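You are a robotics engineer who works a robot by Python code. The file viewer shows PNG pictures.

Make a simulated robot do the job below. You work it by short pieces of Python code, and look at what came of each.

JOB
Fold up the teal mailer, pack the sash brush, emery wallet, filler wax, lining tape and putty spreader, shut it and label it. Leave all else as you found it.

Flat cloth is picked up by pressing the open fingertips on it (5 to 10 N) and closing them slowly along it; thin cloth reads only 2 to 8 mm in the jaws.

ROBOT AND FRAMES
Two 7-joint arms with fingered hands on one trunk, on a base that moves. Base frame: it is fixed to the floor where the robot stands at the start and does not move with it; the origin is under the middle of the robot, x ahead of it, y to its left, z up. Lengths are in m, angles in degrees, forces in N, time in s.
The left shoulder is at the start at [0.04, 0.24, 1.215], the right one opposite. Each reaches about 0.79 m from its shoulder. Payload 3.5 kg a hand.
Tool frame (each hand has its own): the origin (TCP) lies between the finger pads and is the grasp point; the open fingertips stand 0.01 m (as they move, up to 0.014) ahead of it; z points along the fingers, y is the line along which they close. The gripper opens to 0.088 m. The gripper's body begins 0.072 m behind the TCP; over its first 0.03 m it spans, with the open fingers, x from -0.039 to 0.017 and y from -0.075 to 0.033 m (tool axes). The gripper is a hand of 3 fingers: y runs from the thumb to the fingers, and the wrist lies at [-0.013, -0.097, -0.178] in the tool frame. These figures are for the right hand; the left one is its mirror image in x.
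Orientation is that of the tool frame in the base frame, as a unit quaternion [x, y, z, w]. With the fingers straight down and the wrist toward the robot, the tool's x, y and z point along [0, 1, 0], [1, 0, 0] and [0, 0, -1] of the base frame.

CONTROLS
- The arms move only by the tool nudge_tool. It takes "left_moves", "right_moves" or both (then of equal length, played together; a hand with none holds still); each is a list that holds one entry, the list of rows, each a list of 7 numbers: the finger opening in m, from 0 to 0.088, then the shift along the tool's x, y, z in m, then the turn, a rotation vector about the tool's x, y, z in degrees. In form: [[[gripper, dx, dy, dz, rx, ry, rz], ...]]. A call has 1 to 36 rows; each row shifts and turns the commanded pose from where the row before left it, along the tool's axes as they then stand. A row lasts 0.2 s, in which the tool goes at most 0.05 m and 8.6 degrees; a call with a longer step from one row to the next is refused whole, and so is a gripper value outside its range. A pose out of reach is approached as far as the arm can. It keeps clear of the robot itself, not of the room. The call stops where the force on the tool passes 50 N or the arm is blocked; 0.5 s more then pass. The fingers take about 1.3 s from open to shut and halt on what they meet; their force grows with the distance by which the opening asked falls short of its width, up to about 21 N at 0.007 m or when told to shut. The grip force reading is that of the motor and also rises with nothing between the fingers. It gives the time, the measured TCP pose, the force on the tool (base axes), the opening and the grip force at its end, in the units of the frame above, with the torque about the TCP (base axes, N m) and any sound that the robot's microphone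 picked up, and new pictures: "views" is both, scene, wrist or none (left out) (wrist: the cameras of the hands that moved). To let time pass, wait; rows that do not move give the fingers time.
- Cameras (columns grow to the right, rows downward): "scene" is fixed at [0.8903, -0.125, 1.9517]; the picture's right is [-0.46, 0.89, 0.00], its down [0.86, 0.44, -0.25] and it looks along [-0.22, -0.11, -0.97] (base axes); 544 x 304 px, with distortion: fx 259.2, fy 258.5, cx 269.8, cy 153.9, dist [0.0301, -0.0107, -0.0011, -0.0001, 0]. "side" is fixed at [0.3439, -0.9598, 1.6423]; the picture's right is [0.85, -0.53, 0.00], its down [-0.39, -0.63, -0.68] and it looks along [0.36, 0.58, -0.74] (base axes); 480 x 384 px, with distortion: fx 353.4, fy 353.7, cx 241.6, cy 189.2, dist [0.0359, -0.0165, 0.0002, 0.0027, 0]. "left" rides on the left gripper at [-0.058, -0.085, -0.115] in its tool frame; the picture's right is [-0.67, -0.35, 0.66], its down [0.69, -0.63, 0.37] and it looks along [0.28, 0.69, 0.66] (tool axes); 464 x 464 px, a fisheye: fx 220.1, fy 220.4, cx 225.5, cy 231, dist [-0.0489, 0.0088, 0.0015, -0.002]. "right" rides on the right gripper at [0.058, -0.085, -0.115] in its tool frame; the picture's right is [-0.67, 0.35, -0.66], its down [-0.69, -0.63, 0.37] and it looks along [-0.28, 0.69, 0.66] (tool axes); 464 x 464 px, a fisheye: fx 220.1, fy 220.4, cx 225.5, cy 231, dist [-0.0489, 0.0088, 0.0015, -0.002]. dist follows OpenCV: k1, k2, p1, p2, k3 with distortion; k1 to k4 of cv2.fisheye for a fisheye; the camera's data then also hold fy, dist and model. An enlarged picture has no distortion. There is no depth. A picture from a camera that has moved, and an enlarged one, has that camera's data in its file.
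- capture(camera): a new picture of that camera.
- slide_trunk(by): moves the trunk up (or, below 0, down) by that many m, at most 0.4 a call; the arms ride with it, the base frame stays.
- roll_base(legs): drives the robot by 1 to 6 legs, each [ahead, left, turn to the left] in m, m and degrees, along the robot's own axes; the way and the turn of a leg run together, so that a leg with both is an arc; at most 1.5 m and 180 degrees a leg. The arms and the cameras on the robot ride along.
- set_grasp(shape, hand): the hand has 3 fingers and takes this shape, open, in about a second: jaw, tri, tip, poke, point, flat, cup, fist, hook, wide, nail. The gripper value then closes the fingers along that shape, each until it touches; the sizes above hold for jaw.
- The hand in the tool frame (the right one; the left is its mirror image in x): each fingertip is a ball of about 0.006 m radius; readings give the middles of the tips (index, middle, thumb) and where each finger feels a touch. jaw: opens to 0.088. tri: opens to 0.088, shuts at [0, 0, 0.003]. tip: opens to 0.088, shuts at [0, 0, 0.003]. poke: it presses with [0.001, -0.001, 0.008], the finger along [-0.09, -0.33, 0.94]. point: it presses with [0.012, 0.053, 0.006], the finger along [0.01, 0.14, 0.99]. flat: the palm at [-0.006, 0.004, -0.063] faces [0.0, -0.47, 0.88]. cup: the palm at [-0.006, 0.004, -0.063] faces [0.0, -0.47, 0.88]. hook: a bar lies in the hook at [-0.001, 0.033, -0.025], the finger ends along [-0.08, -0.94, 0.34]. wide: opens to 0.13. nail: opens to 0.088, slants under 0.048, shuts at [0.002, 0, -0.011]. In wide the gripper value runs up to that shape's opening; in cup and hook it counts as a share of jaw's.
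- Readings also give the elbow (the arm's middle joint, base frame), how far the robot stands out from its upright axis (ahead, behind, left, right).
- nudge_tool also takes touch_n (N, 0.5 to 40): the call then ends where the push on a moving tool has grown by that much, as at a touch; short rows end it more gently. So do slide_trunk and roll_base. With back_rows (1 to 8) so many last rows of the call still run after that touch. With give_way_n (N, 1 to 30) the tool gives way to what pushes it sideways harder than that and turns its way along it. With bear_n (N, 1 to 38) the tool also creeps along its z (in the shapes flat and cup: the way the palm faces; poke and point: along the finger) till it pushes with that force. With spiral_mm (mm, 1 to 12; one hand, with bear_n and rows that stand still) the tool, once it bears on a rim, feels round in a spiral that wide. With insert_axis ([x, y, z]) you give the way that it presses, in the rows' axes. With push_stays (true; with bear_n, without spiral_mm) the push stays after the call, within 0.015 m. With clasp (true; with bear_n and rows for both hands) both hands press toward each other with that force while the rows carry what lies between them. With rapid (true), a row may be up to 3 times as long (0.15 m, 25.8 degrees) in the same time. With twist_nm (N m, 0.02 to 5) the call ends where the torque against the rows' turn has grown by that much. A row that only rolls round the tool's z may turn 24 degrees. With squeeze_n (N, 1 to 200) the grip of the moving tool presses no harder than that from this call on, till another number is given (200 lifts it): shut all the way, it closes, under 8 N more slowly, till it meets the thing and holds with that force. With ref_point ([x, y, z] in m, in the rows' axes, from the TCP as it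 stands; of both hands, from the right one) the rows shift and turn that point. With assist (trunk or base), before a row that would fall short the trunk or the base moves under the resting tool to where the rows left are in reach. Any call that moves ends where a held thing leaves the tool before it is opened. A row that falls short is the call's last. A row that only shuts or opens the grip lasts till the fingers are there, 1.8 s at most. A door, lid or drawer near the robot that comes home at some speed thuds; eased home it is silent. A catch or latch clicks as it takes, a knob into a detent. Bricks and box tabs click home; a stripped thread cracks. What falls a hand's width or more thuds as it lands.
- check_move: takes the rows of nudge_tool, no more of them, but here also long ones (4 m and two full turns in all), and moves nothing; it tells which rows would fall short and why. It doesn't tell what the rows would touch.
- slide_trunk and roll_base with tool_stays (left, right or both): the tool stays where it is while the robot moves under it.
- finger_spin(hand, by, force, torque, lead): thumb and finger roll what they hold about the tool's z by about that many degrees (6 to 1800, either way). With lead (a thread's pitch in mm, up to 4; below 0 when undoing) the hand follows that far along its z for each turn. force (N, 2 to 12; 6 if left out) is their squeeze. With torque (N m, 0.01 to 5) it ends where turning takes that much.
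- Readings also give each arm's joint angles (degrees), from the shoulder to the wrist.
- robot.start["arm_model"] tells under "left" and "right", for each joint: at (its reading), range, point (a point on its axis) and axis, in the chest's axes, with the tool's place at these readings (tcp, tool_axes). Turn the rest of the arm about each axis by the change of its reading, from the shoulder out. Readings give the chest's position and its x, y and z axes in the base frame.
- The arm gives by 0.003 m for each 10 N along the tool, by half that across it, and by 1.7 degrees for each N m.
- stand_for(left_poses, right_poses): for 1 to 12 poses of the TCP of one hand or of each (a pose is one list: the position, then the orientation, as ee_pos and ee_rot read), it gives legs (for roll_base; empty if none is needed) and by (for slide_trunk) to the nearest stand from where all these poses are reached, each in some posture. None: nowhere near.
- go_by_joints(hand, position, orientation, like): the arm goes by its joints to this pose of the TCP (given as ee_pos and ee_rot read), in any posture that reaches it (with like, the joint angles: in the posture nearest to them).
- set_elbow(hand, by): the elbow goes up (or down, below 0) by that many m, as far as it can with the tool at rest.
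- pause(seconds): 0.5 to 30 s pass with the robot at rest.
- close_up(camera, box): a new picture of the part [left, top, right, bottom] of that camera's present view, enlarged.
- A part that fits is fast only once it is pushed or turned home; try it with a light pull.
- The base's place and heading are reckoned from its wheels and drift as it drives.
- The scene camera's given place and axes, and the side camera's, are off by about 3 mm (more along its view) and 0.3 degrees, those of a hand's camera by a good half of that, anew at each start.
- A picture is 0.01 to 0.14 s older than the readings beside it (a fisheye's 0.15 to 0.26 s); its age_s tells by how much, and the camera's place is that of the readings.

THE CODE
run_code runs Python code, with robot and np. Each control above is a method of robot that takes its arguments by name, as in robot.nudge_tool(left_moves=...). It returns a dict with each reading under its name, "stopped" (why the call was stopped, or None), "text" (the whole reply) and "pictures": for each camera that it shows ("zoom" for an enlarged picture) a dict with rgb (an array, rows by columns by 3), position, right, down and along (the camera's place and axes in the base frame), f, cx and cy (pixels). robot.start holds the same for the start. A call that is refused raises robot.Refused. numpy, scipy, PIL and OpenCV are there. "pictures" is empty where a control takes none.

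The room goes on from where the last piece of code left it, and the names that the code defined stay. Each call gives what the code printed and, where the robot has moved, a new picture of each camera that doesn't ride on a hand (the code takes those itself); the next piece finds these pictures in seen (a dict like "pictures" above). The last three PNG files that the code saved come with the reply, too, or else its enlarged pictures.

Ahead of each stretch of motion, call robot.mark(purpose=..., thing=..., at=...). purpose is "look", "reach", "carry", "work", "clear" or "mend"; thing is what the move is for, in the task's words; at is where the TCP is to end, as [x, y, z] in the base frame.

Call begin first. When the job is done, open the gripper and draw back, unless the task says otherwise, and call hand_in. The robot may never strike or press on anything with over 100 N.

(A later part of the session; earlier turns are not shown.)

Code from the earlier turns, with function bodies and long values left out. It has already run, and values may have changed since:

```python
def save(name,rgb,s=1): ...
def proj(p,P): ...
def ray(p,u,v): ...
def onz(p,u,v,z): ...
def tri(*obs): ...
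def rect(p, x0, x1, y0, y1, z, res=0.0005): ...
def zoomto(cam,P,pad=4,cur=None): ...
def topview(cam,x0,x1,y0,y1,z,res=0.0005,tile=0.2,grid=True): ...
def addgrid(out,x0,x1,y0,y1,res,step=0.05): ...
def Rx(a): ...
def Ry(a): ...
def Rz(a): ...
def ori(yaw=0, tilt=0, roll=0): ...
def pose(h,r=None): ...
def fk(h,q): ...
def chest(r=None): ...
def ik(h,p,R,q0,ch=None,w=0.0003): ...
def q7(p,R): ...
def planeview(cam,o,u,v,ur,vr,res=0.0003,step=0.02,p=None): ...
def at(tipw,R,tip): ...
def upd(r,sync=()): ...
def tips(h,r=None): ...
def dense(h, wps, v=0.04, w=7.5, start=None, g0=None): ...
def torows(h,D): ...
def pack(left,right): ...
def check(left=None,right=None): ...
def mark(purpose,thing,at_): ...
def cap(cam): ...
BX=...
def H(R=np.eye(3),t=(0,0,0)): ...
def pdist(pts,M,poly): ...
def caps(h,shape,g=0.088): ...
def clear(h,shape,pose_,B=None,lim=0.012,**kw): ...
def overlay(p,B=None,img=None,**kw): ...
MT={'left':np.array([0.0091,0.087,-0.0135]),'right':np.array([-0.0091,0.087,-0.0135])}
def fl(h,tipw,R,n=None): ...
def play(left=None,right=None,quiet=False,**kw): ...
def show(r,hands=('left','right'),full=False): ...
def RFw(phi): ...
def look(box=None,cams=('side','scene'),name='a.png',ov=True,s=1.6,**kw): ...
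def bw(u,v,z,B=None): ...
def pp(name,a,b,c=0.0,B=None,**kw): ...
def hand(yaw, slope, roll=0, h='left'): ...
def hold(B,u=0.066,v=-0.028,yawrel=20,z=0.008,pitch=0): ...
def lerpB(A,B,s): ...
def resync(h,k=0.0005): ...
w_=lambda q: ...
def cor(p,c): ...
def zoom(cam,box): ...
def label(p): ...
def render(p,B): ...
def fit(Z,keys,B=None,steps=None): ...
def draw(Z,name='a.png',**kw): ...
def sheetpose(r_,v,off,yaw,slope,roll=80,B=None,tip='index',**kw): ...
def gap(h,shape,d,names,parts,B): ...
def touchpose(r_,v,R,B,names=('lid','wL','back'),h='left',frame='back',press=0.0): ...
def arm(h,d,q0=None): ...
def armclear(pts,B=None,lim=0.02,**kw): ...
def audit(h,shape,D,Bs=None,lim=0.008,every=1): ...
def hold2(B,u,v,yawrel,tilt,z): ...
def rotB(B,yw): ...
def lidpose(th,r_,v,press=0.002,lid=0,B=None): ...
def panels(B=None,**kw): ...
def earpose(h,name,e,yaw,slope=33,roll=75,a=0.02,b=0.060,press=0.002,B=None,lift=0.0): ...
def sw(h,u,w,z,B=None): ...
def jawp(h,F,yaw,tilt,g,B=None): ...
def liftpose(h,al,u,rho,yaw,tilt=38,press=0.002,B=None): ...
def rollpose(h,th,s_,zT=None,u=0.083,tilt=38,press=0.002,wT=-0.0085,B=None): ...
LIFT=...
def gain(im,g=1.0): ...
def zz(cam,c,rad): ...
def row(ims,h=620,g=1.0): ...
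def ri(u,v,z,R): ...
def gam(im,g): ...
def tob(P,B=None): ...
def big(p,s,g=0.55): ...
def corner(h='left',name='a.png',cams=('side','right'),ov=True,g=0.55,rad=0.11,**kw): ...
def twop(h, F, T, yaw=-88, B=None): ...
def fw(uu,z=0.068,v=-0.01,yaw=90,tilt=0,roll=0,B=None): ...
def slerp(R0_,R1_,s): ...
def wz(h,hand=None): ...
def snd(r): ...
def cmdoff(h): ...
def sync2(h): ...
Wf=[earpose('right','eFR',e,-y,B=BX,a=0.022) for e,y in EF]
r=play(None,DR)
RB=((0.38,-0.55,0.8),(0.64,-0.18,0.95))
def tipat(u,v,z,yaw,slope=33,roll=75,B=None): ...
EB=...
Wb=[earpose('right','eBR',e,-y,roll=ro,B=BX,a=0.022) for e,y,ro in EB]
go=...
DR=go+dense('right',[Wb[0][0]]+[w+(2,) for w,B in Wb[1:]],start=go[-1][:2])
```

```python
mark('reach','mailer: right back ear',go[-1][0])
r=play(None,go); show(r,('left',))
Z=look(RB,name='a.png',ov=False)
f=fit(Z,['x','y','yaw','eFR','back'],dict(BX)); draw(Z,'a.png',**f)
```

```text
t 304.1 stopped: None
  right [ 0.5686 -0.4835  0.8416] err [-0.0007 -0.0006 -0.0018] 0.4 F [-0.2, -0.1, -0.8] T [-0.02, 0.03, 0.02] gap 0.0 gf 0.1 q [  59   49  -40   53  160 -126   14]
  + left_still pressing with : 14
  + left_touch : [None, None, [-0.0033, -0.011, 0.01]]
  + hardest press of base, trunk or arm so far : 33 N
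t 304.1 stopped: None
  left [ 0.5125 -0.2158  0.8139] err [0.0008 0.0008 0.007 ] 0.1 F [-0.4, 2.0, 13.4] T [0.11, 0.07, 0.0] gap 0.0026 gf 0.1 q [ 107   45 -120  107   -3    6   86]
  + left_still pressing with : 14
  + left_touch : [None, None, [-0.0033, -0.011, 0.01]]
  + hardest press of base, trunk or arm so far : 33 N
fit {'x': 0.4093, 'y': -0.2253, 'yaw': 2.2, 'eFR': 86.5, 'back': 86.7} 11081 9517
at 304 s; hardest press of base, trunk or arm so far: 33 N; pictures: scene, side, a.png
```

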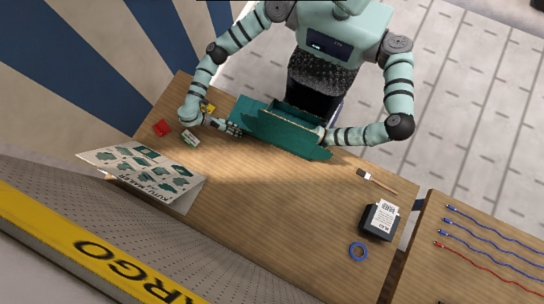

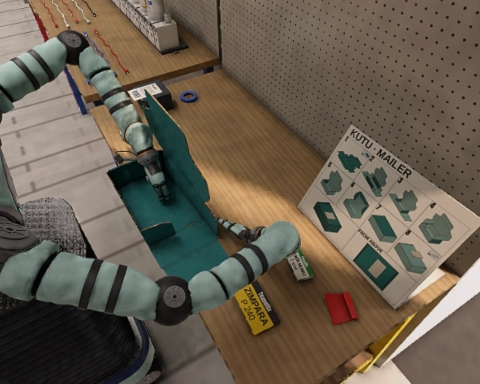

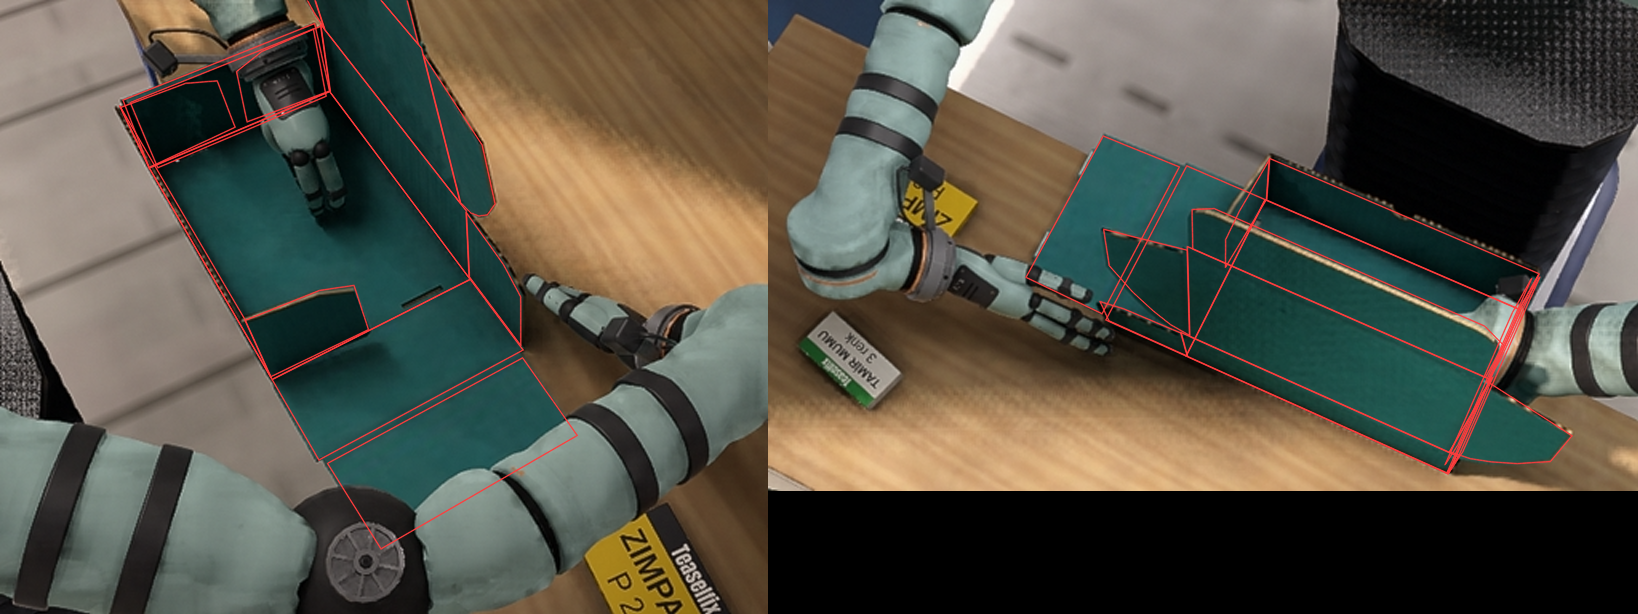

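```python
BX.update(x=0.4105,y=-0.2245,yaw=2.0,eFR=86.5,back=87)
B2=dict(BX,eBR=88)
for Bq_,u0 in ((B2,0.022),(B2,0.012),(dict(B2,yaw=-1.0,y=-0.2193),0.022)):
    W=[liftpose('right',al,u-(0.022-u0)*(al<40),rho,yaw,B=Bq_) for al,u,rho,yaw in LIFT[:4]]
    print(Bq_['yaw'],u0,W[0][0][0]); audit('right','jaw',[w for w,B in W],[B for w,B in W],lim=0.012)
```

```text
2.0 0.022 [ 0.4293 -0.534   0.7397]
0 ['palm-TABLE 9', 'flange-TABLE 8', 'wrist-TABLE 9', 'index-iR 8', 'index-TABLE 8', 'middle-iR -2', 'middle-TABLE -5'] ['arm-TABLE 19'] [   2   19   30   92  139 -123  -46] 0.0 elb [ 0.13 -0.58  0.83]
1 ['index-iR 8', 'index-TABLE 8', 'middle-iR -3', 'middle-TABLE -4'] [] [   1   22   30   98  142 -121  -40] 0.0 elb [ 0.13 -0.59  0.83]
2 ['index-iR 11', 'middle-iR -2'] [] [   1   25   29  104  144 -119  -35] 0.0 elb [ 0.13 -0.6   0.84]
3 ['index-iR 7', 'middle-iR -2'] [] [   2   27   28  110  145 -116  -30] 0.0 elb [ 0.14 -0.61  0.85]
2.0 0.012 [ 0.4193 -0.5344  0.7397]
0 ['middle-iR -2', 'middle-TABLE 4'] [] [   1   18   31   93  140 -125  -44] 0.0 elb [ 0.12 -0.57  0.83]
1 ['middle-iR -3', 'middle-TABLE 5'] [] [   0   21   31  100  142 -123  -39] 0.0 elb [ 0.12 -0.59  0.83]
2 ['middle-iR -2'] [] [   0   23   31  106  145 -121  -34] 0.0 elb [ 0.12 -0.6   0.84]
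3 ['index-iR 7', 'middle-iR -2'] [] [   1   26   29  111  146 -118  -29] 0.0 elb [ 0.13 -0.61  0.84]
-1.0 0.022 [ 0.4131 -0.5294  0.7397]
0 ['index-iR 8', 'middle-iR -2', 'middle-TABLE 9'] [] [  -1   15   33   97  137 -123  -44] 0.0 elb [ 0.11 -0.56  0.82]
1 ['index-iR 8', 'middle-iR -3', 'middle-TABLE 9'] [] [  -2   18   33  103  140 -121  -39] 0.0 elb [ 0.11 -0.57  0.83]
2 ['index-iR 11', 'middle-iR -2'] [] [  -2   20   32  109  142 -119  -33] 0.0 elb [ 0.11 -0.58  0.83]
3 ['index-iR 7', 'middle-iR -2'] [] [  -1   23   31  114  143 -116  -28] 0.0 elb [ 0.12 -0.6   0.84]
at 304 s; hardest press of base, trunk or arm so far: 33 N; pictures: none, as the robot has not moved
```

```python
EB[-1]=(162,61,75)
Wb=[earpose('right','eBR',e,-y,roll=ro,B=BX,a=0.022) for e,y,ro in EB]
DR=dense('right',[Wb[0][0]]+[w+(2,) for w,B in Wb[1:]])
mark('work','mailer: right back ear',Wb[-1][0][0])
r=play(None,DR); show(r,('left',))
Z=look(RB,name='a.png',eBR=162)
```

```text
t 309.2 stopped: None
  right [ 0.4804 -0.3127  0.8512] err [-0.0003 -0.0014 -0.0005] 0.2 F [-0.7, 0.3, -0.2] T [0.01, 0.03, -0.01] gap 0.0805 gf 0.1 q [ 32  57 -35 118 104 -55  60]
  + left_still pressing with : 14
  + left_touch : [None, None, [-0.0032, -0.0097, 0.0099]]
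  + right_touch : [None, [-0.0044, 0.0953, -0.0145], None]
  + hardest press of base, trunk or arm so far : 33 N
t 309.2 stopped: None
  left [ 0.5127 -0.2158  0.8135] err [0.001  0.0008 0.0066] 0.1 F [0.2, 0.6, 13.2] T [0.09, 0.04, 0.01] gap 0.0044 gf 0.0 q [ 107   45 -120  107   -3    6   86]
  + left_still pressing with : 14
  + left_touch : [None, None, [-0.0032, -0.0097, 0.0099]]
  + right_touch : [None, [-0.0044, 0.0953, -0.0145], None]
  + hardest press of base, trunk or arm so far : 33 N
at 309 s; hardest press of base, trunk or arm so far: 33 N; pictures: scene, side, a.png
```

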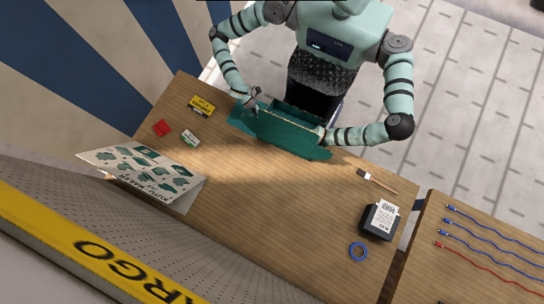

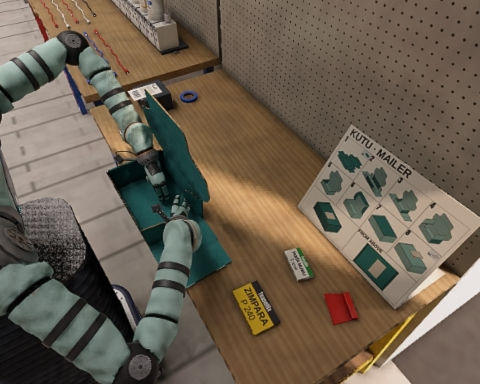

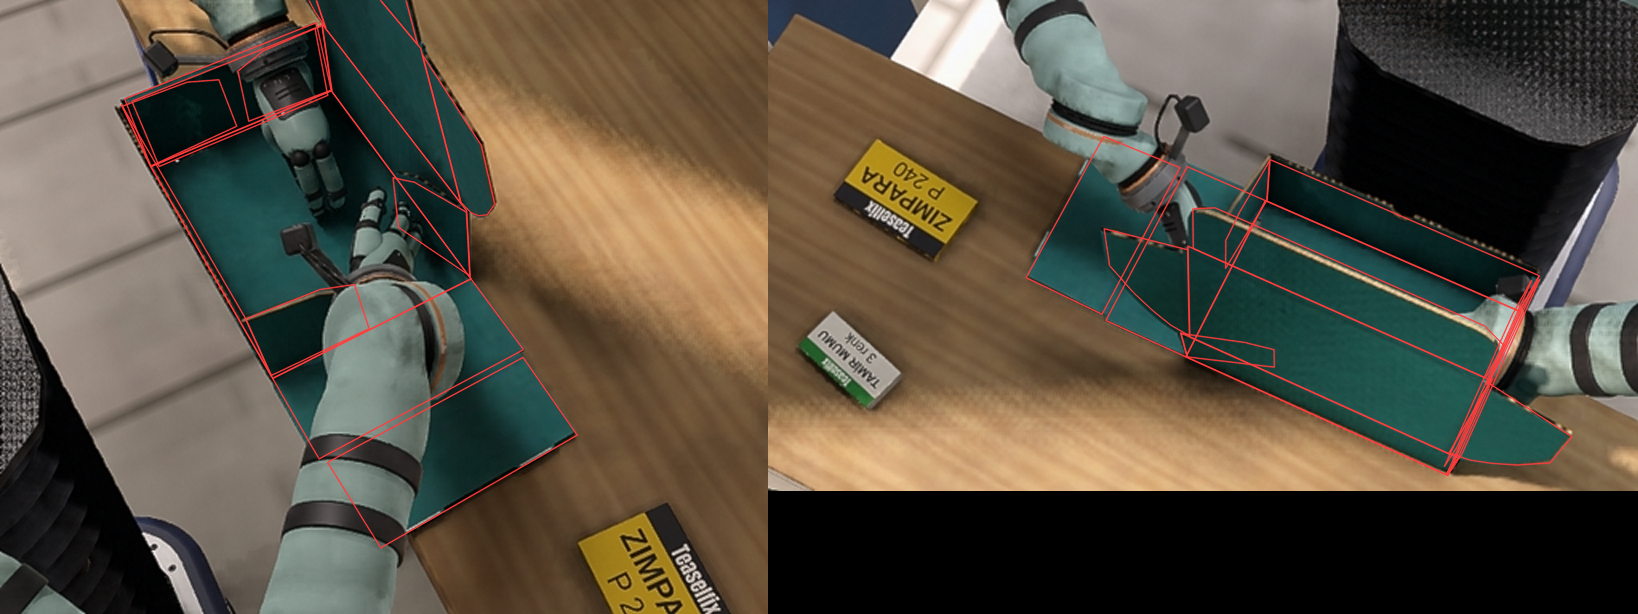

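```python
BX.update(eBR=162)
A=big(zz('side',pp('wR',0.09,-0.03),0.08),1.7,0.7); Bq=big(zz('scene',pp('wR',0.09,-0.03),0.08),1.9,0.7)
save('a.png',np.hstack([overlay(A)[:577],overlay(Bq)[:577]])); print(A['rgb'].shape,Bq['rgb'].shape)
A2=big(zz('side',bw(0.15,-0.26,0),0.06),1.5,0.7); B2_=big(zz('scene',bw(0.1,-0.26,0),0.1),1.9,0.7)
save('b.png',np.hstack([overlay(A2)[:570],overlay(B2_)[:570]]))
print(tob(pp('wR',0.073,-0.072)),tob(pp('wR',0.136,-0.072)))
```

```text
(653, 816, 3) (583, 1034, 3)
[ 0.1709 -0.1935  0.1531] [ 0.1654 -0.1935  0.2159]
at 309 s; hardest press of base, trunk or arm so far: 33 N; pictures: a.png, b.png
```

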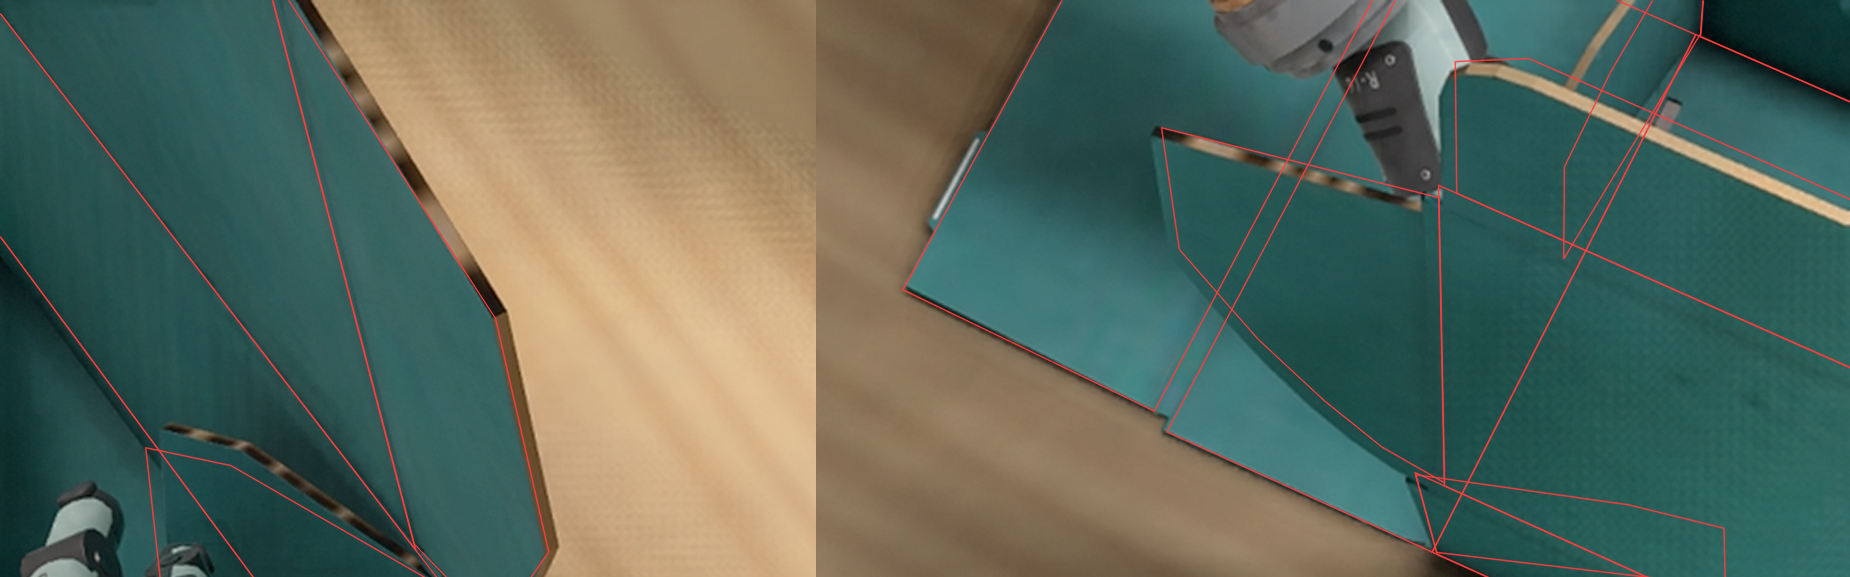

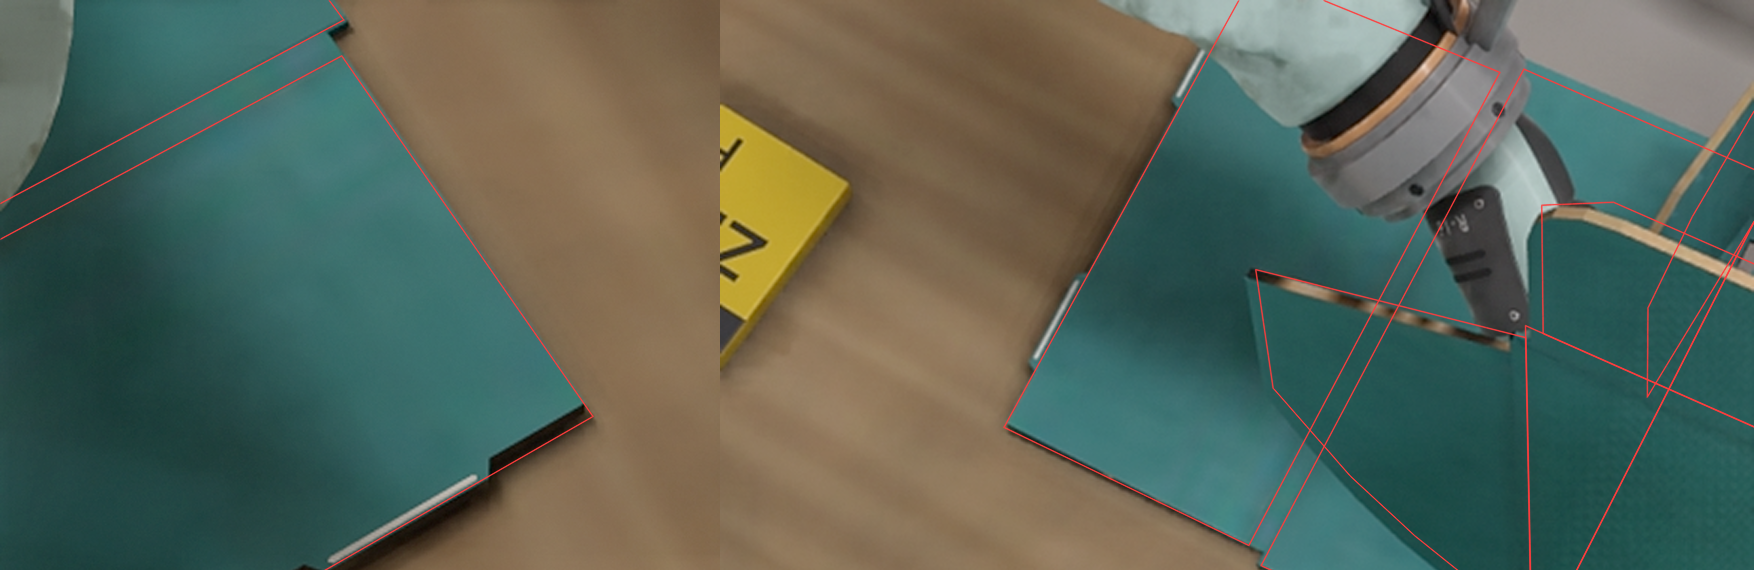

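```python
BX.update(eBR=88)
LIFTR=[(0,0.008,0.14,-70),(12,0.008,0.138,-70),(25,0.012,0.137,-71),(38,0.022,0.138,-73),(51,0.04,0.14,-77),(64,0.058,0.143,-82),(77,0.074,0.147,-86),(89,0.083,0.151,-88)]
WL=[liftpose('right',*x) for x in LIFTR]
P0=WL[0][0]; preL=(P0[0]+Rz(BX['yaw'])@np.array([-0.048,-0.004,-0.012]),P0[1],0.088)
print(preL[0],tob(preL[0]+preL[1]@MT['right']))
t1=tipat(0.085,-0.215,0.036,72,roll=62); Rm=slerp(t1[1],preL[1],0.45)
go=dense('right',[tipat(0.124,-0.105,0.022,66),tipat(0.112,-0.15,0.025,70,roll=72),t1,fl('right',bw(0.015,-0.26,0.045),Rm),fl('right',bw(-0.028,-0.26,0.028),slerp(t1[1],preL[1],0.8)),preL],v=0.04,w=8)
audit('right','flat',go,lim=0.012); check(None,go)
```

```text
[ 0.3675 -0.5402  0.7277] [-0.0248 -0.2605 -0.0126]
0 ['palm-eBR 8', 'index-eBR -3', 'middle-eBR -7'] [] [ 30  59 -33 117 110 -57  53] 0.0 elb [ 0.27 -0.7   0.96]
1 ['index-eBR -7', 'middle-eBR -7'] [] [ 27  62 -30 117 116 -59  48] 0.0 elb [ 0.25 -0.71  0.97]
2 ['index-eBR -6', 'middle-eBR -7'] [] [ 24  64 -27 116 123 -63  41] 0.0 elb [ 0.24 -0.72  0.97]
3 ['index-eBR 6', 'middle-eBR 10'] [] [ 22  66 -24 114 129 -67  35] 0.0 elb [ 0.23 -0.73  0.98]
4 [] [] [ 16  69 -18 113 134 -72  26] 0.0 elb [ 0.21 -0.74  1.  ]
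5 [] [] [ 11  72 -12 112 139 -76  17] 0.0 elb [ 0.19 -0.75  1.01]
6 [] [] [  2  70  -5 113 139 -76   8] 0.0 elb [ 0.16 -0.75  1.  ]
7 [] [] [ -6  67   2 114 138 -77  -2] 0.0 elb [ 0.13 -0.74  0.99]
8 [] [] [-12  62   8 115 139 -79 -12] 0.0 elb [ 0.1  -0.73  0.98]
9 [] [] [-17  57  13 114 141 -82 -21] 0.0 elb [ 0.07 -0.72  0.96]
10 [] [] [-19  52  15 113 141 -85 -31] 0.0 elb [ 0.06 -0.7   0.95]
11 [] [] [-20  47  16 112 142 -87 -41] 0.0 elb [ 0.04 -0.69  0.93]
12 [] [] [-21  42  17 109 144 -91 -50] 0.0 elb [ 0.03 -0.67  0.92]
13 [] [] [-17  38  16 103 144 -95 -59] 0.0 elb [ 0.04 -0.65  0.9 ]
14 [] [] [ -14   34   15   96  145 -100  -67] 0.0 elb [ 0.06 -0.64  0.88]
check(15 rows): every row is in reach
right fingertips at the last pose, as now bent (base frame): [[0.372, -0.49, 0.792], [0.393, -0.487, 0.795], [0.337, -0.519, 0.788]]
at 309 s; hardest press of base, trunk or arm so far: 33 N; pictures: scene, side
```

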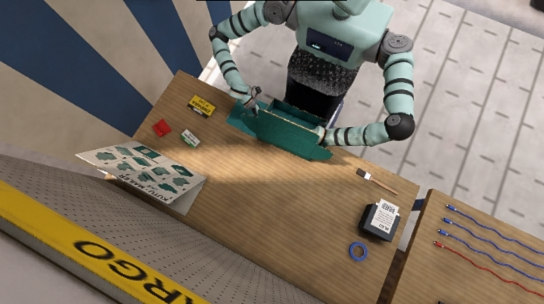

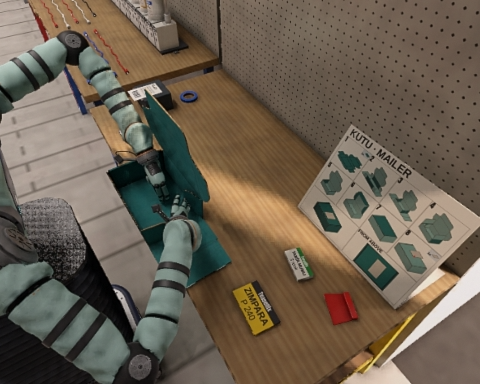

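```python
mark('reach','mailer: right side flap',preL[0])
r=play(None,go,quiet=True)
r=upd(robot.set_grasp(shape='jaw',hand='right')); show(r)
Z=look(RB,name='a.png',ov=False)
f=fit(Z,['x','y','yaw','eFR','eBR'],dict(BX)); draw(Z,'a.png',**f)
BX.update(f)
WL=[liftpose('right',*x) for x in LIFTR]
P0=WL[0][0]; under=(P0[0]+np.array([0,0,-0.010]),P0[1],0.088)
DR=dense('right',[under+(2,)]+[w+(2,) for w,B in WL[:6]])
audit('right','jaw',[under]+[w for w,B in WL],[BX]+[B for w,B in WL],lim=0.01); check(None,DR)
```

```text
t 313.8 stopped: None
  left [ 0.5127 -0.216   0.8137] err [0.001  0.0006 0.0068] 0.2 F [0.1, 1.1, 14.6] T [0.09, 0.09, -0.01] gap 0.0035 gf 0.0 q [ 107   45 -120  107   -3    6   86]
  right [ 0.3667 -0.5415  0.7276] err [-0.0008 -0.0013 -0.0001] 0.2 F [-0.4, 0.3, -0.1] T [-0.01, -0.03, 0.01] gap 0.0816 gf 0.0 q [-14  36  14  96 146 -97 -69]
  + left_still pressing with : 14
  + left_touch : [None, None, [-0.004, -0.0107, 0.0099]]
  + hardest press of base, trunk or arm so far : 33 N
fit {'x': 0.4097, 'y': -0.2248, 'yaw': 1.8, 'eFR': 85.2, 'eBR': 88.0} 9491 8725
0 ['middle-iR 7'] [] [ -6  37  11  92 144 -95 -67] 0.0 elb [ 0.09 -0.65  0.87]
1 ['middle-iR -2'] [] [ -7  37  12  94 144 -95 -66] 0.0 elb [ 0.09 -0.65  0.88]
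2 ['middle-iR -3'] [] [ -9  40  14 100 146 -93 -61] 0.0 elb [ 0.09 -0.67  0.89]
3 ['middle-iR -2'] [] [ -9  43  15 106 147 -91 -56] 0.0 elb [ 0.09 -0.68  0.9 ]
4 ['index-iR 7', 'middle-iR -2'] [] [ -6  47  15 110 147 -88 -51] 0.0 elb [ 0.11 -0.69  0.91]
5 ['index-iR -2', 'middle-iR -2'] [] [  1  50  11 111 148 -87 -46] 0.0 elb [ 0.14 -0.7   0.92]
6 ['index-iR -3', 'middle-iR -1'] [] [ 10  52   6 110 149 -88 -42] 0.0 elb [ 0.19 -0.7   0.92]
7 ['index-iR -2', 'middle-iR -2'] [] [ 19  51   0 108 148 -89 -39] 0.0 elb [ 0.23 -0.69  0.92]
8 ['index-iR -3', 'middle-iR -3'] [] [ 24  49  -4 108 145 -87 -37] 0.0 elb [ 0.25 -0.68  0.92]
check(14 rows): every row is in reach
right fingertips at the last pose, as now bent (base frame): [[0.467, -0.422, 0.93], [0.482, -0.422, 0.93], [0.46, -0.497, 0.87]]
at 314 s; hardest press of base, trunk or arm so far: 33 N; pictures: scene, side, a.png
```

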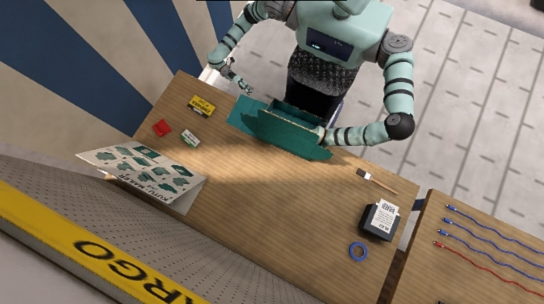

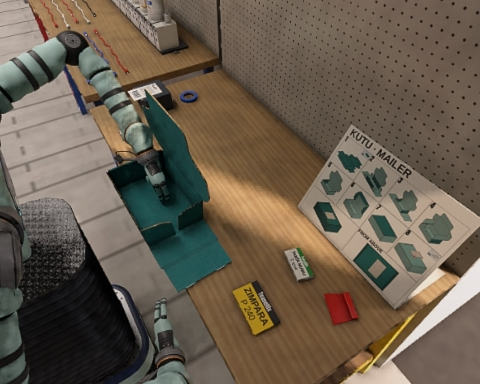

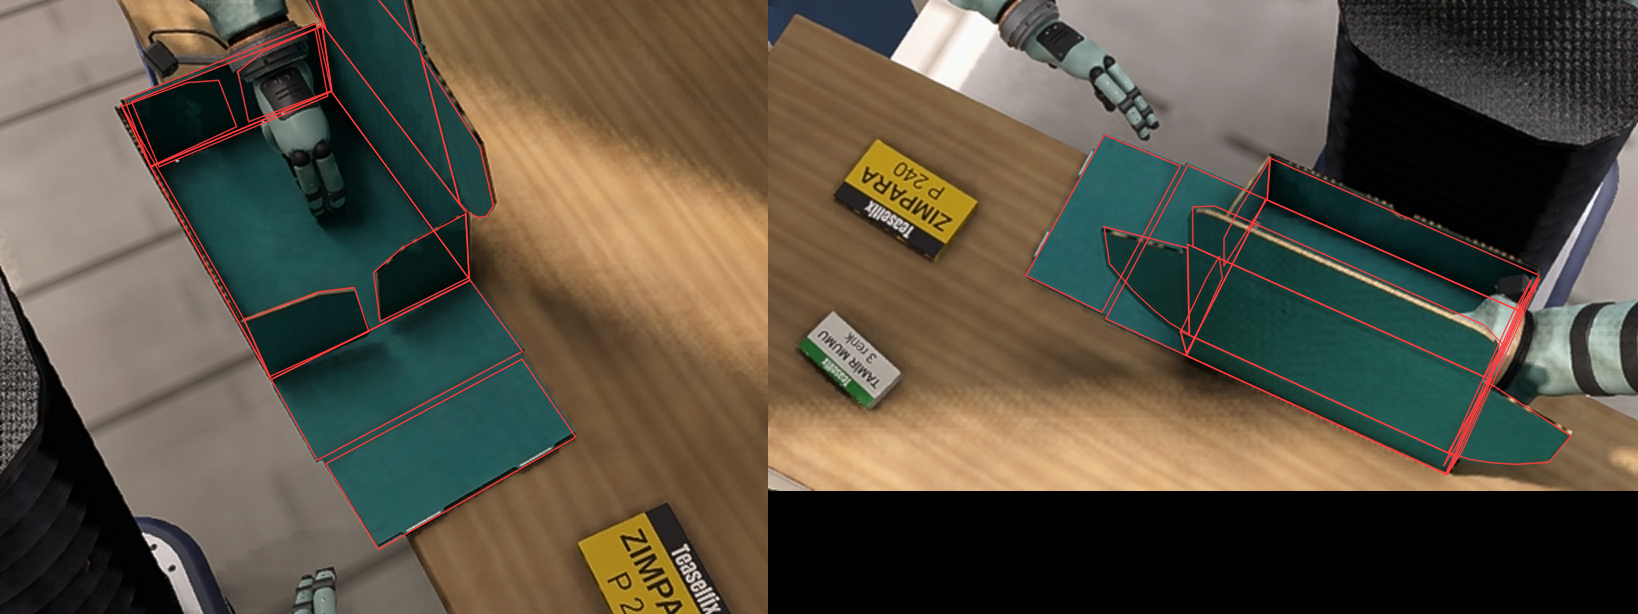

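```python
mark('work','mailer: right side wall',WL[5][0][0])
r=play(None,DR); show(r,('left',))
RB2=((0.38,-0.52,0.8),(0.62,-0.2,1.0))
Z=look(RB2,name='a.png',ov=False)
f=fit(Z,['x','y','yaw','sR','iR'],dict(BX,sR=60,iR=6)); draw(Z,'a.png',**f)
```

```text
t 317.2 stopped: None
  right [ 0.468  -0.464   0.9025] err [-0.0015 -0.0017  0.0005] 0.3 F [-0.7, -1.3, -2.0] T [-0.02, -0.02, 0.03] gap 0.0858 gf 0.0 q [ 10  53   6 110 149 -87 -43]
  + left_still pressing with : 14
  + left_touch : [None, None, [-0.0029, -0.0108, 0.011]]
  + right_touch : [[0.0093, 0.054, 0.0054], None, None]
  + hardest press of base, trunk or arm so far : 33 N
t 317.2 stopped: None
  left [ 0.5126 -0.2162  0.8135] err [0.0009 0.0004 0.0066] 0.2 F [-0.4, 2.0, 14.0] T [0.14, 0.06, 0.0] gap 0.0046 gf 0.0 q [ 107   45 -120  107   -3    6   86]
  + left_still pressing with : 14
  + left_touch : [None, None, [-0.0029, -0.0108, 0.011]]
  + right_touch : [[0.0093, 0.054, 0.0054], None, None]
  + hardest press of base, trunk or arm so far : 33 N
fit {'x': 0.4103, 'y': -0.2272, 'yaw': 2.2, 'sR': 63.8, 'iR': 8.1} 9991 8629
at 317 s; hardest press of base, trunk or arm so far: 33 N; pictures: scene, side, a.png
```

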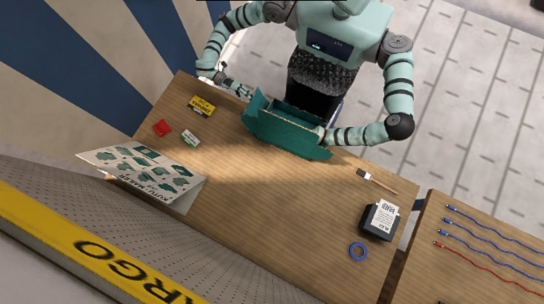

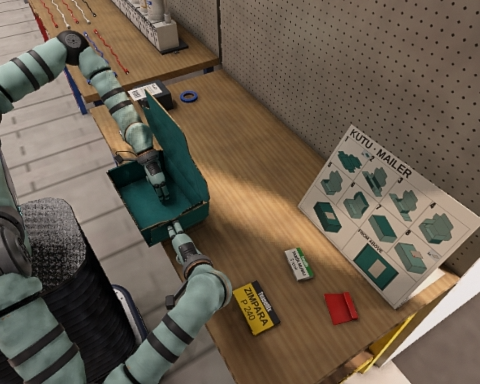

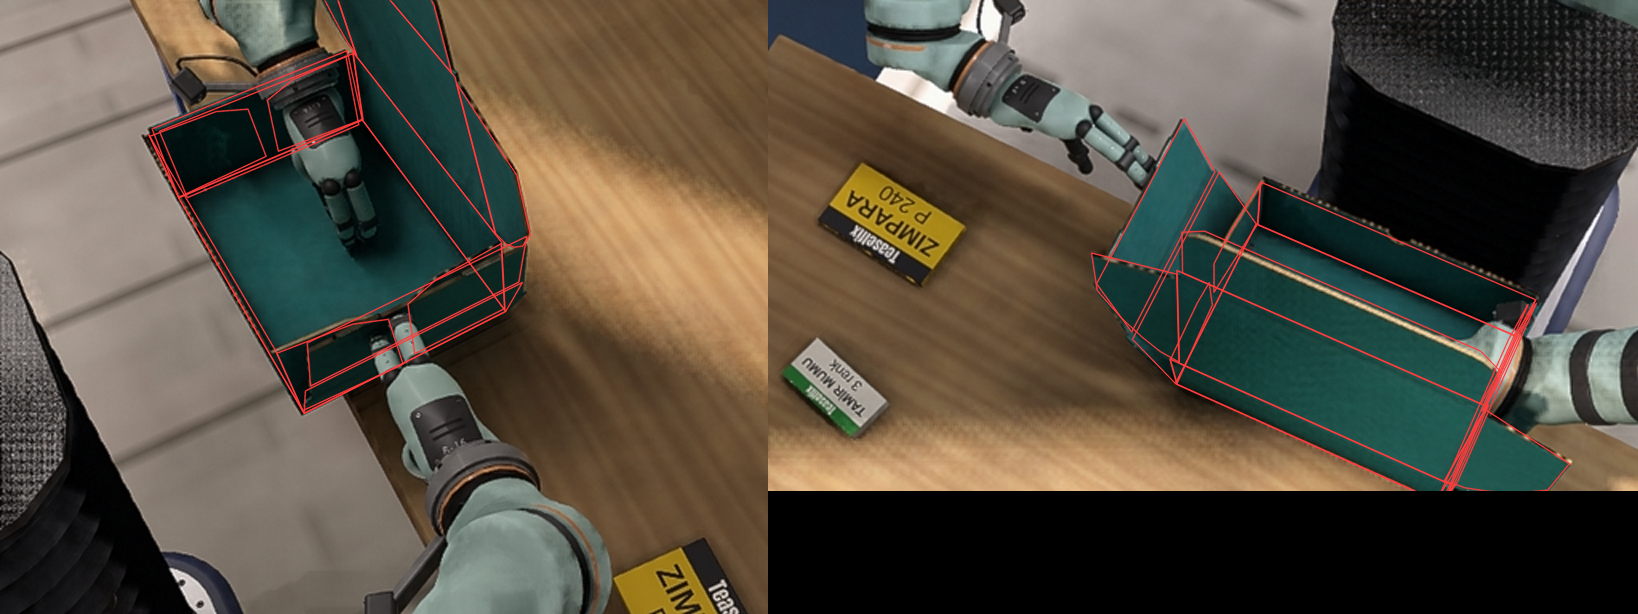

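```python
BX.update(x=0.4102,y=-0.2255,yaw=2.0,eFR=90,eBR=90)
ROLLR=[(15,0.065,None),(30,0.065,None),(45,0.065,None),(60,0.064,None),(75,0.064,None),(90,0.064,0.033),(105,0.064,0.026),(120,0.064,0.022),(135,0.064,0.019),(150,0.064,0.017),(165,0.064,0.016),(180,0.064,0.017)]
WL=[liftpose('right',*x) for x in LIFTR]; WR=[rollpose('right',*x,u=0.087,wT=-0.0095) for x in ROLLR]
ws=[WL[6],WL[7]]+WR
for w,B in ws: print(w[0],round(w[2],3),[x for x in clear('left','jaw',(*pose('left'),0.004),B,lim=0.02) if 'R' in x.split()[0][-1]])
audit('right','jaw',[w for w,B in ws],[B for w,B in ws],lim=0.005)
DR=dense('right',[w+(2,) for w,B in ws]); check(None,DR)
```

```text
[ 0.4886 -0.4332  0.9178] 0.088 []
[ 0.498  -0.4016  0.9266] 0.088 []
[ 0.5013 -0.3826  0.9289] 0.088 []
[ 0.5007 -0.3656  0.9236] 0.088 []
[ 0.5002 -0.3506  0.9142] 0.088 []
[ 0.4998 -0.3392  0.9007] 0.088 []
[ 0.4995 -0.3308  0.8854] 0.088 []
[ 0.4994 -0.3261  0.8694] 0.086 []
[ 0.4994 -0.326   0.8574] 0.08 []
[ 0.4995 -0.3281  0.8472] 0.07 []
[ 0.4998 -0.3322  0.8383] 0.057 []
[ 0.5002 -0.338   0.8314] 0.042 []
[ 0.5008 -0.3452  0.8267] 0.026 []
[ 0.5013 -0.3531  0.825 ] 0.009 []
0 ['index-iR -2', 'middle-iR -2'] [] [ 19  52   0 108 149 -88 -40] 0.0 elb [ 0.23 -0.7   0.93]
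1 ['index-iR -3', 'middle-iR -3'] [] [ 25  50  -5 108 146 -86 -37] 0.0 elb [ 0.25 -0.68  0.92]
2 ['index-iR -1', 'middle-iR -1'] [] [ 27  48  -7 109 143 -84 -36] 0.0 elb [ 0.26 -0.68  0.92]
3 ['index-iR -1', 'middle-iR -1'] [] [ 27  46  -8 110 139 -82 -35] 0.0 elb [ 0.27 -0.67  0.91]
4 ['index-iR -1', 'middle-iR -1'] [] [ 27  44 -10 110 136 -81 -36] 0.0 elb [ 0.27 -0.66  0.91]
5 ['index-iR -1', 'middle-iR -1'] [] [ 27  42 -12 110 134 -80 -37] 0.0 elb [ 0.27 -0.65  0.9 ]
6 ['index-iR -1', 'middle-iR -1'] [] [ 26  40 -13 109 132 -80 -38] 0.0 elb [ 0.27 -0.64  0.89]
7 ['index-iR -1', 'middle-iR -1', 'thumb-sR 3'] [] [ 26  39 -14 107 130 -80 -40] 0.0 elb [ 0.26 -0.64  0.88]
8 ['index-iR -1', 'middle-iR -1', 'thumb-sR 3'] [] [ 27  40 -16 108 126 -80 -37] 0.0 elb [ 0.27 -0.64  0.89]
9 ['index-iR -1', 'middle-iR -1', 'thumb-eFR 5', 'thumb-sR 3'] [] [ 29  42 -19 109 121 -80 -33] 0.0 elb [ 0.28 -0.64  0.9 ]
10 ['index-iR -1', 'middle-iR -1', 'thumb-eFR 5', 'thumb-sR 3'] [] [ 31  43 -21 110 118 -81 -29] 0.0 elb [ 0.28 -0.65  0.9 ]
11 ['palm-sR 4', 'palm-iR 1', 'index-iR -1', 'middle-iR -2', 'thumb-eFR 5', 'thumb-sR 2'] [] [ 33  45 -23 110 115 -83 -25] 0.0 elb [ 0.29 -0.65  0.91]
12 ['palm-sR 0', 'palm-iR -3', 'index-iR -1', 'middle-iR -2', 'thumb-sR 2'] [] [ 34  46 -25 111 113 -84 -22] 0.0 elb [ 0.3  -0.65  0.92]
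13 ['palm-sR -2', 'palm-iR -4', 'index-eFR 3', 'index-sR 5', 'index-iR -1', 'middle-eBR 3', 'middle-sR 4', 'middle-iR -2', 'thumb-sR 2'] [] [ 37  48 -28 112 111 -87 -17] 0.0 elb [ 0.31 -0.66  0.93]
check(28 rows): every row is in reach
right fingertips at the last pose, as now bent (base frame): [[0.495, -0.305, 0.826], [0.51, -0.303, 0.826], [0.5, -0.403, 0.818]]
at 317 s; hardest press of base, trunk or arm so far: 33 N; pictures: scene, side
```

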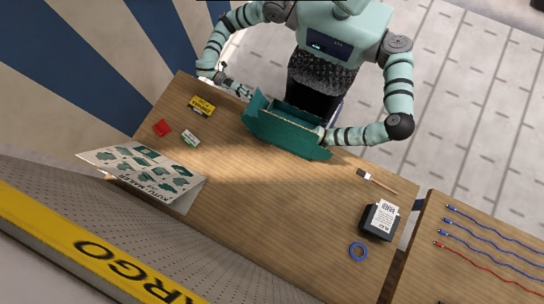

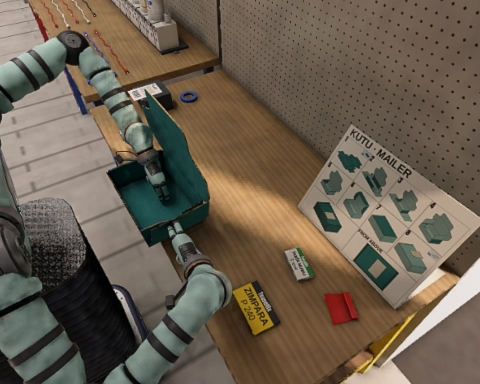

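```python
DR=dense('right',[w+(2,) for w,B in ws[:6]])
mark('work','mailer: right side wall',ws[5][0][0])
r=play(None,DR); print(wz('right'))
Z=look(RB2,name='a.png',ov=False)
f=fit(Z,['x','y','yaw','sR','iR'],dict(BX,sR=90,iR=58)); draw(Z,'a.png',**f)
Q=corner('right',name='b.png',cams=('left','scene'),**f)
```

```text
t 320.1 stopped: None
  right [ 0.4968 -0.3395  0.9005] err [-0.003  -0.0003 -0.0002] 0.2 F [0.5, -0.8, 1.1] T [0.11, 0.02, -0.07] gap 0.0873 gf 0.1 q [ 26  42 -11 110 133 -80 -36]
  + left_still pressing with : 14
  + left_touch : [None, None, [-0.0034, -0.0105, 0.0101]]
  + right_touch : [None, [-0.0065, 0.0551, 0.0095], None]
  + hardest press of base, trunk or arm so far : 33 N
[(0.079, 0.0545, 0.1244), (0.093, 0.0561, 0.1255), (0.0816, -0.0232, 0.0646)]
fit {'x': 0.4103, 'y': -0.2261, 'yaw': 1.9, 'sR': 89.5, 'iR': 57.0} 11129 10893
at 320 s; hardest press of base, trunk or arm so far: 33 N; pictures: scene, side, a.png, b.png
```

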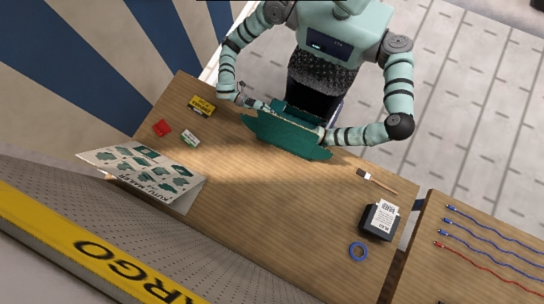

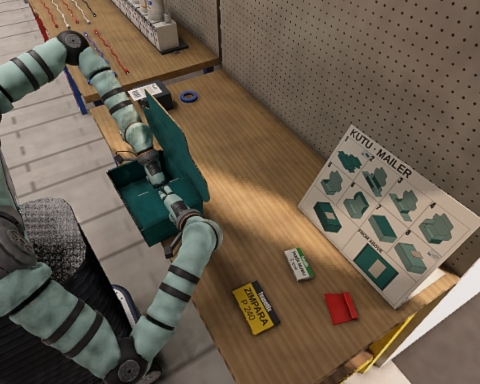

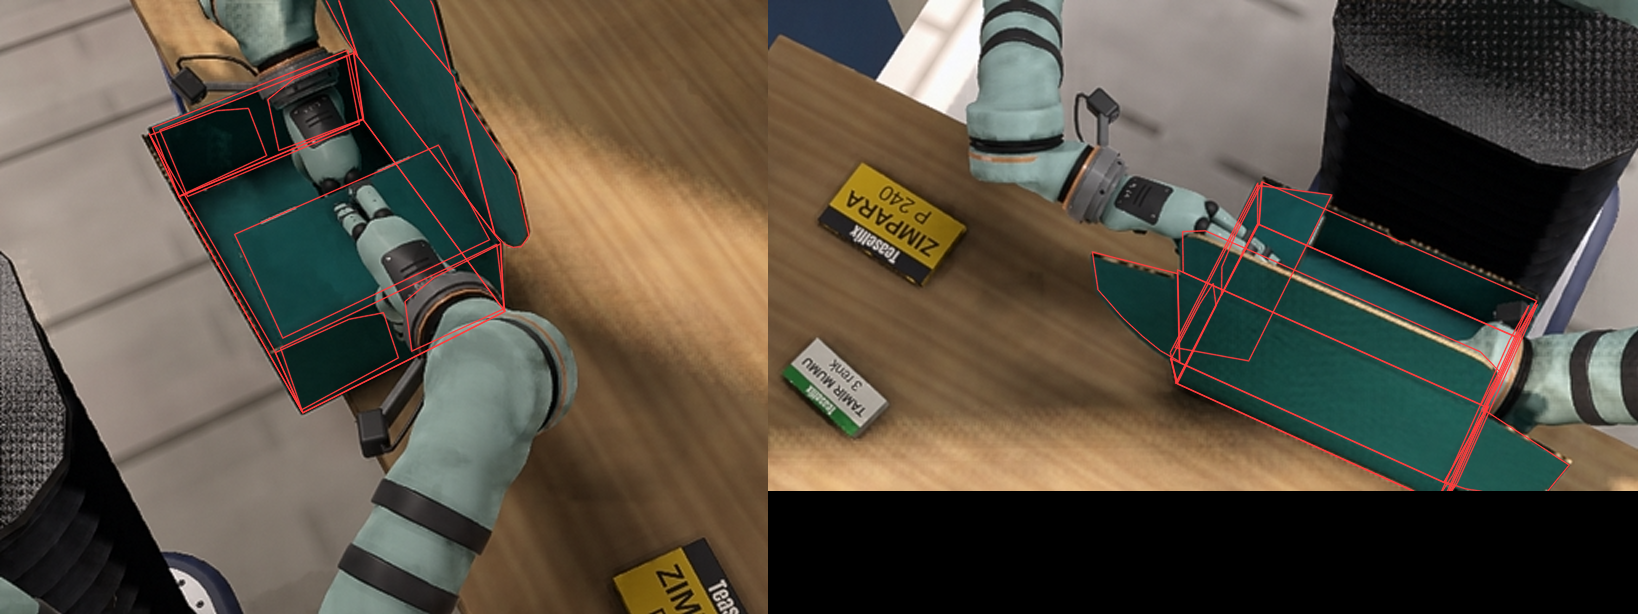

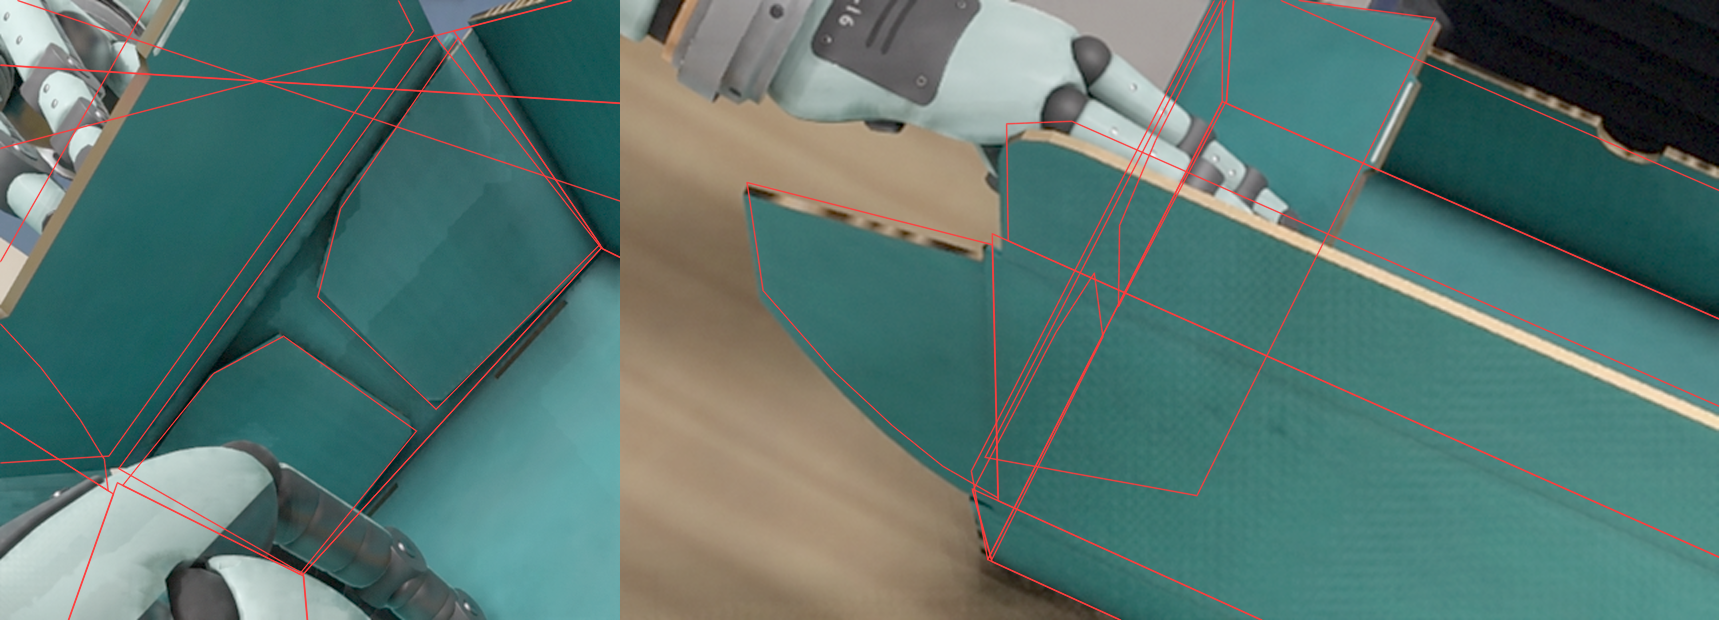

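```python
DR=dense('right',[w+(2,) for w,B in ws[6:]]); DR+=[(DR[-1][0],DR[-1][1],0.0)]*2
mark('work','mailer: right inner wall, tabs',DR[-1][0])
r=play(None,DR,touch_n=14,squeeze_n=200); print(wz('right'),snd(r))
Q=corner('right',name='b.png',cams=('left','scene'),ov=False,rad=0.09)
```

```text
t 326.0 stopped: None
  right [ 0.4999 -0.3541  0.8232] err [-0.0014 -0.001  -0.0018] 0.2 F [-0.7, -3.0, 0.2] T [-0.22, -0.04, -0.03] gap 0.0204 gf 20.8 q [ 37  49 -29 113 110 -86 -18]
  + left_mean force : [-0.04, -1.73, 13.72]
  + left_still pressing with : 14
  + left_touch : [None, None, [-0.0032, -0.0093, 0.0084]]
  + right_mean force : [0.18, 3.37, 0.6]
  + right_touch : [[0.0053, 0.0108, 0.0024], [-0.0083, 0.011, 0.0018], [0.0012, -0.0049, 0.0007]]
  + hardest press of base, trunk or arm so far : 33 N
[(0.0806, 0.0143, 0.0185), (0.0941, 0.0145, 0.0179), (0.0837, -0.0065, 0.0184)] []
at 326 s; hardest press of base, trunk or arm so far: 33 N; pictures: scene, side, b.png
```

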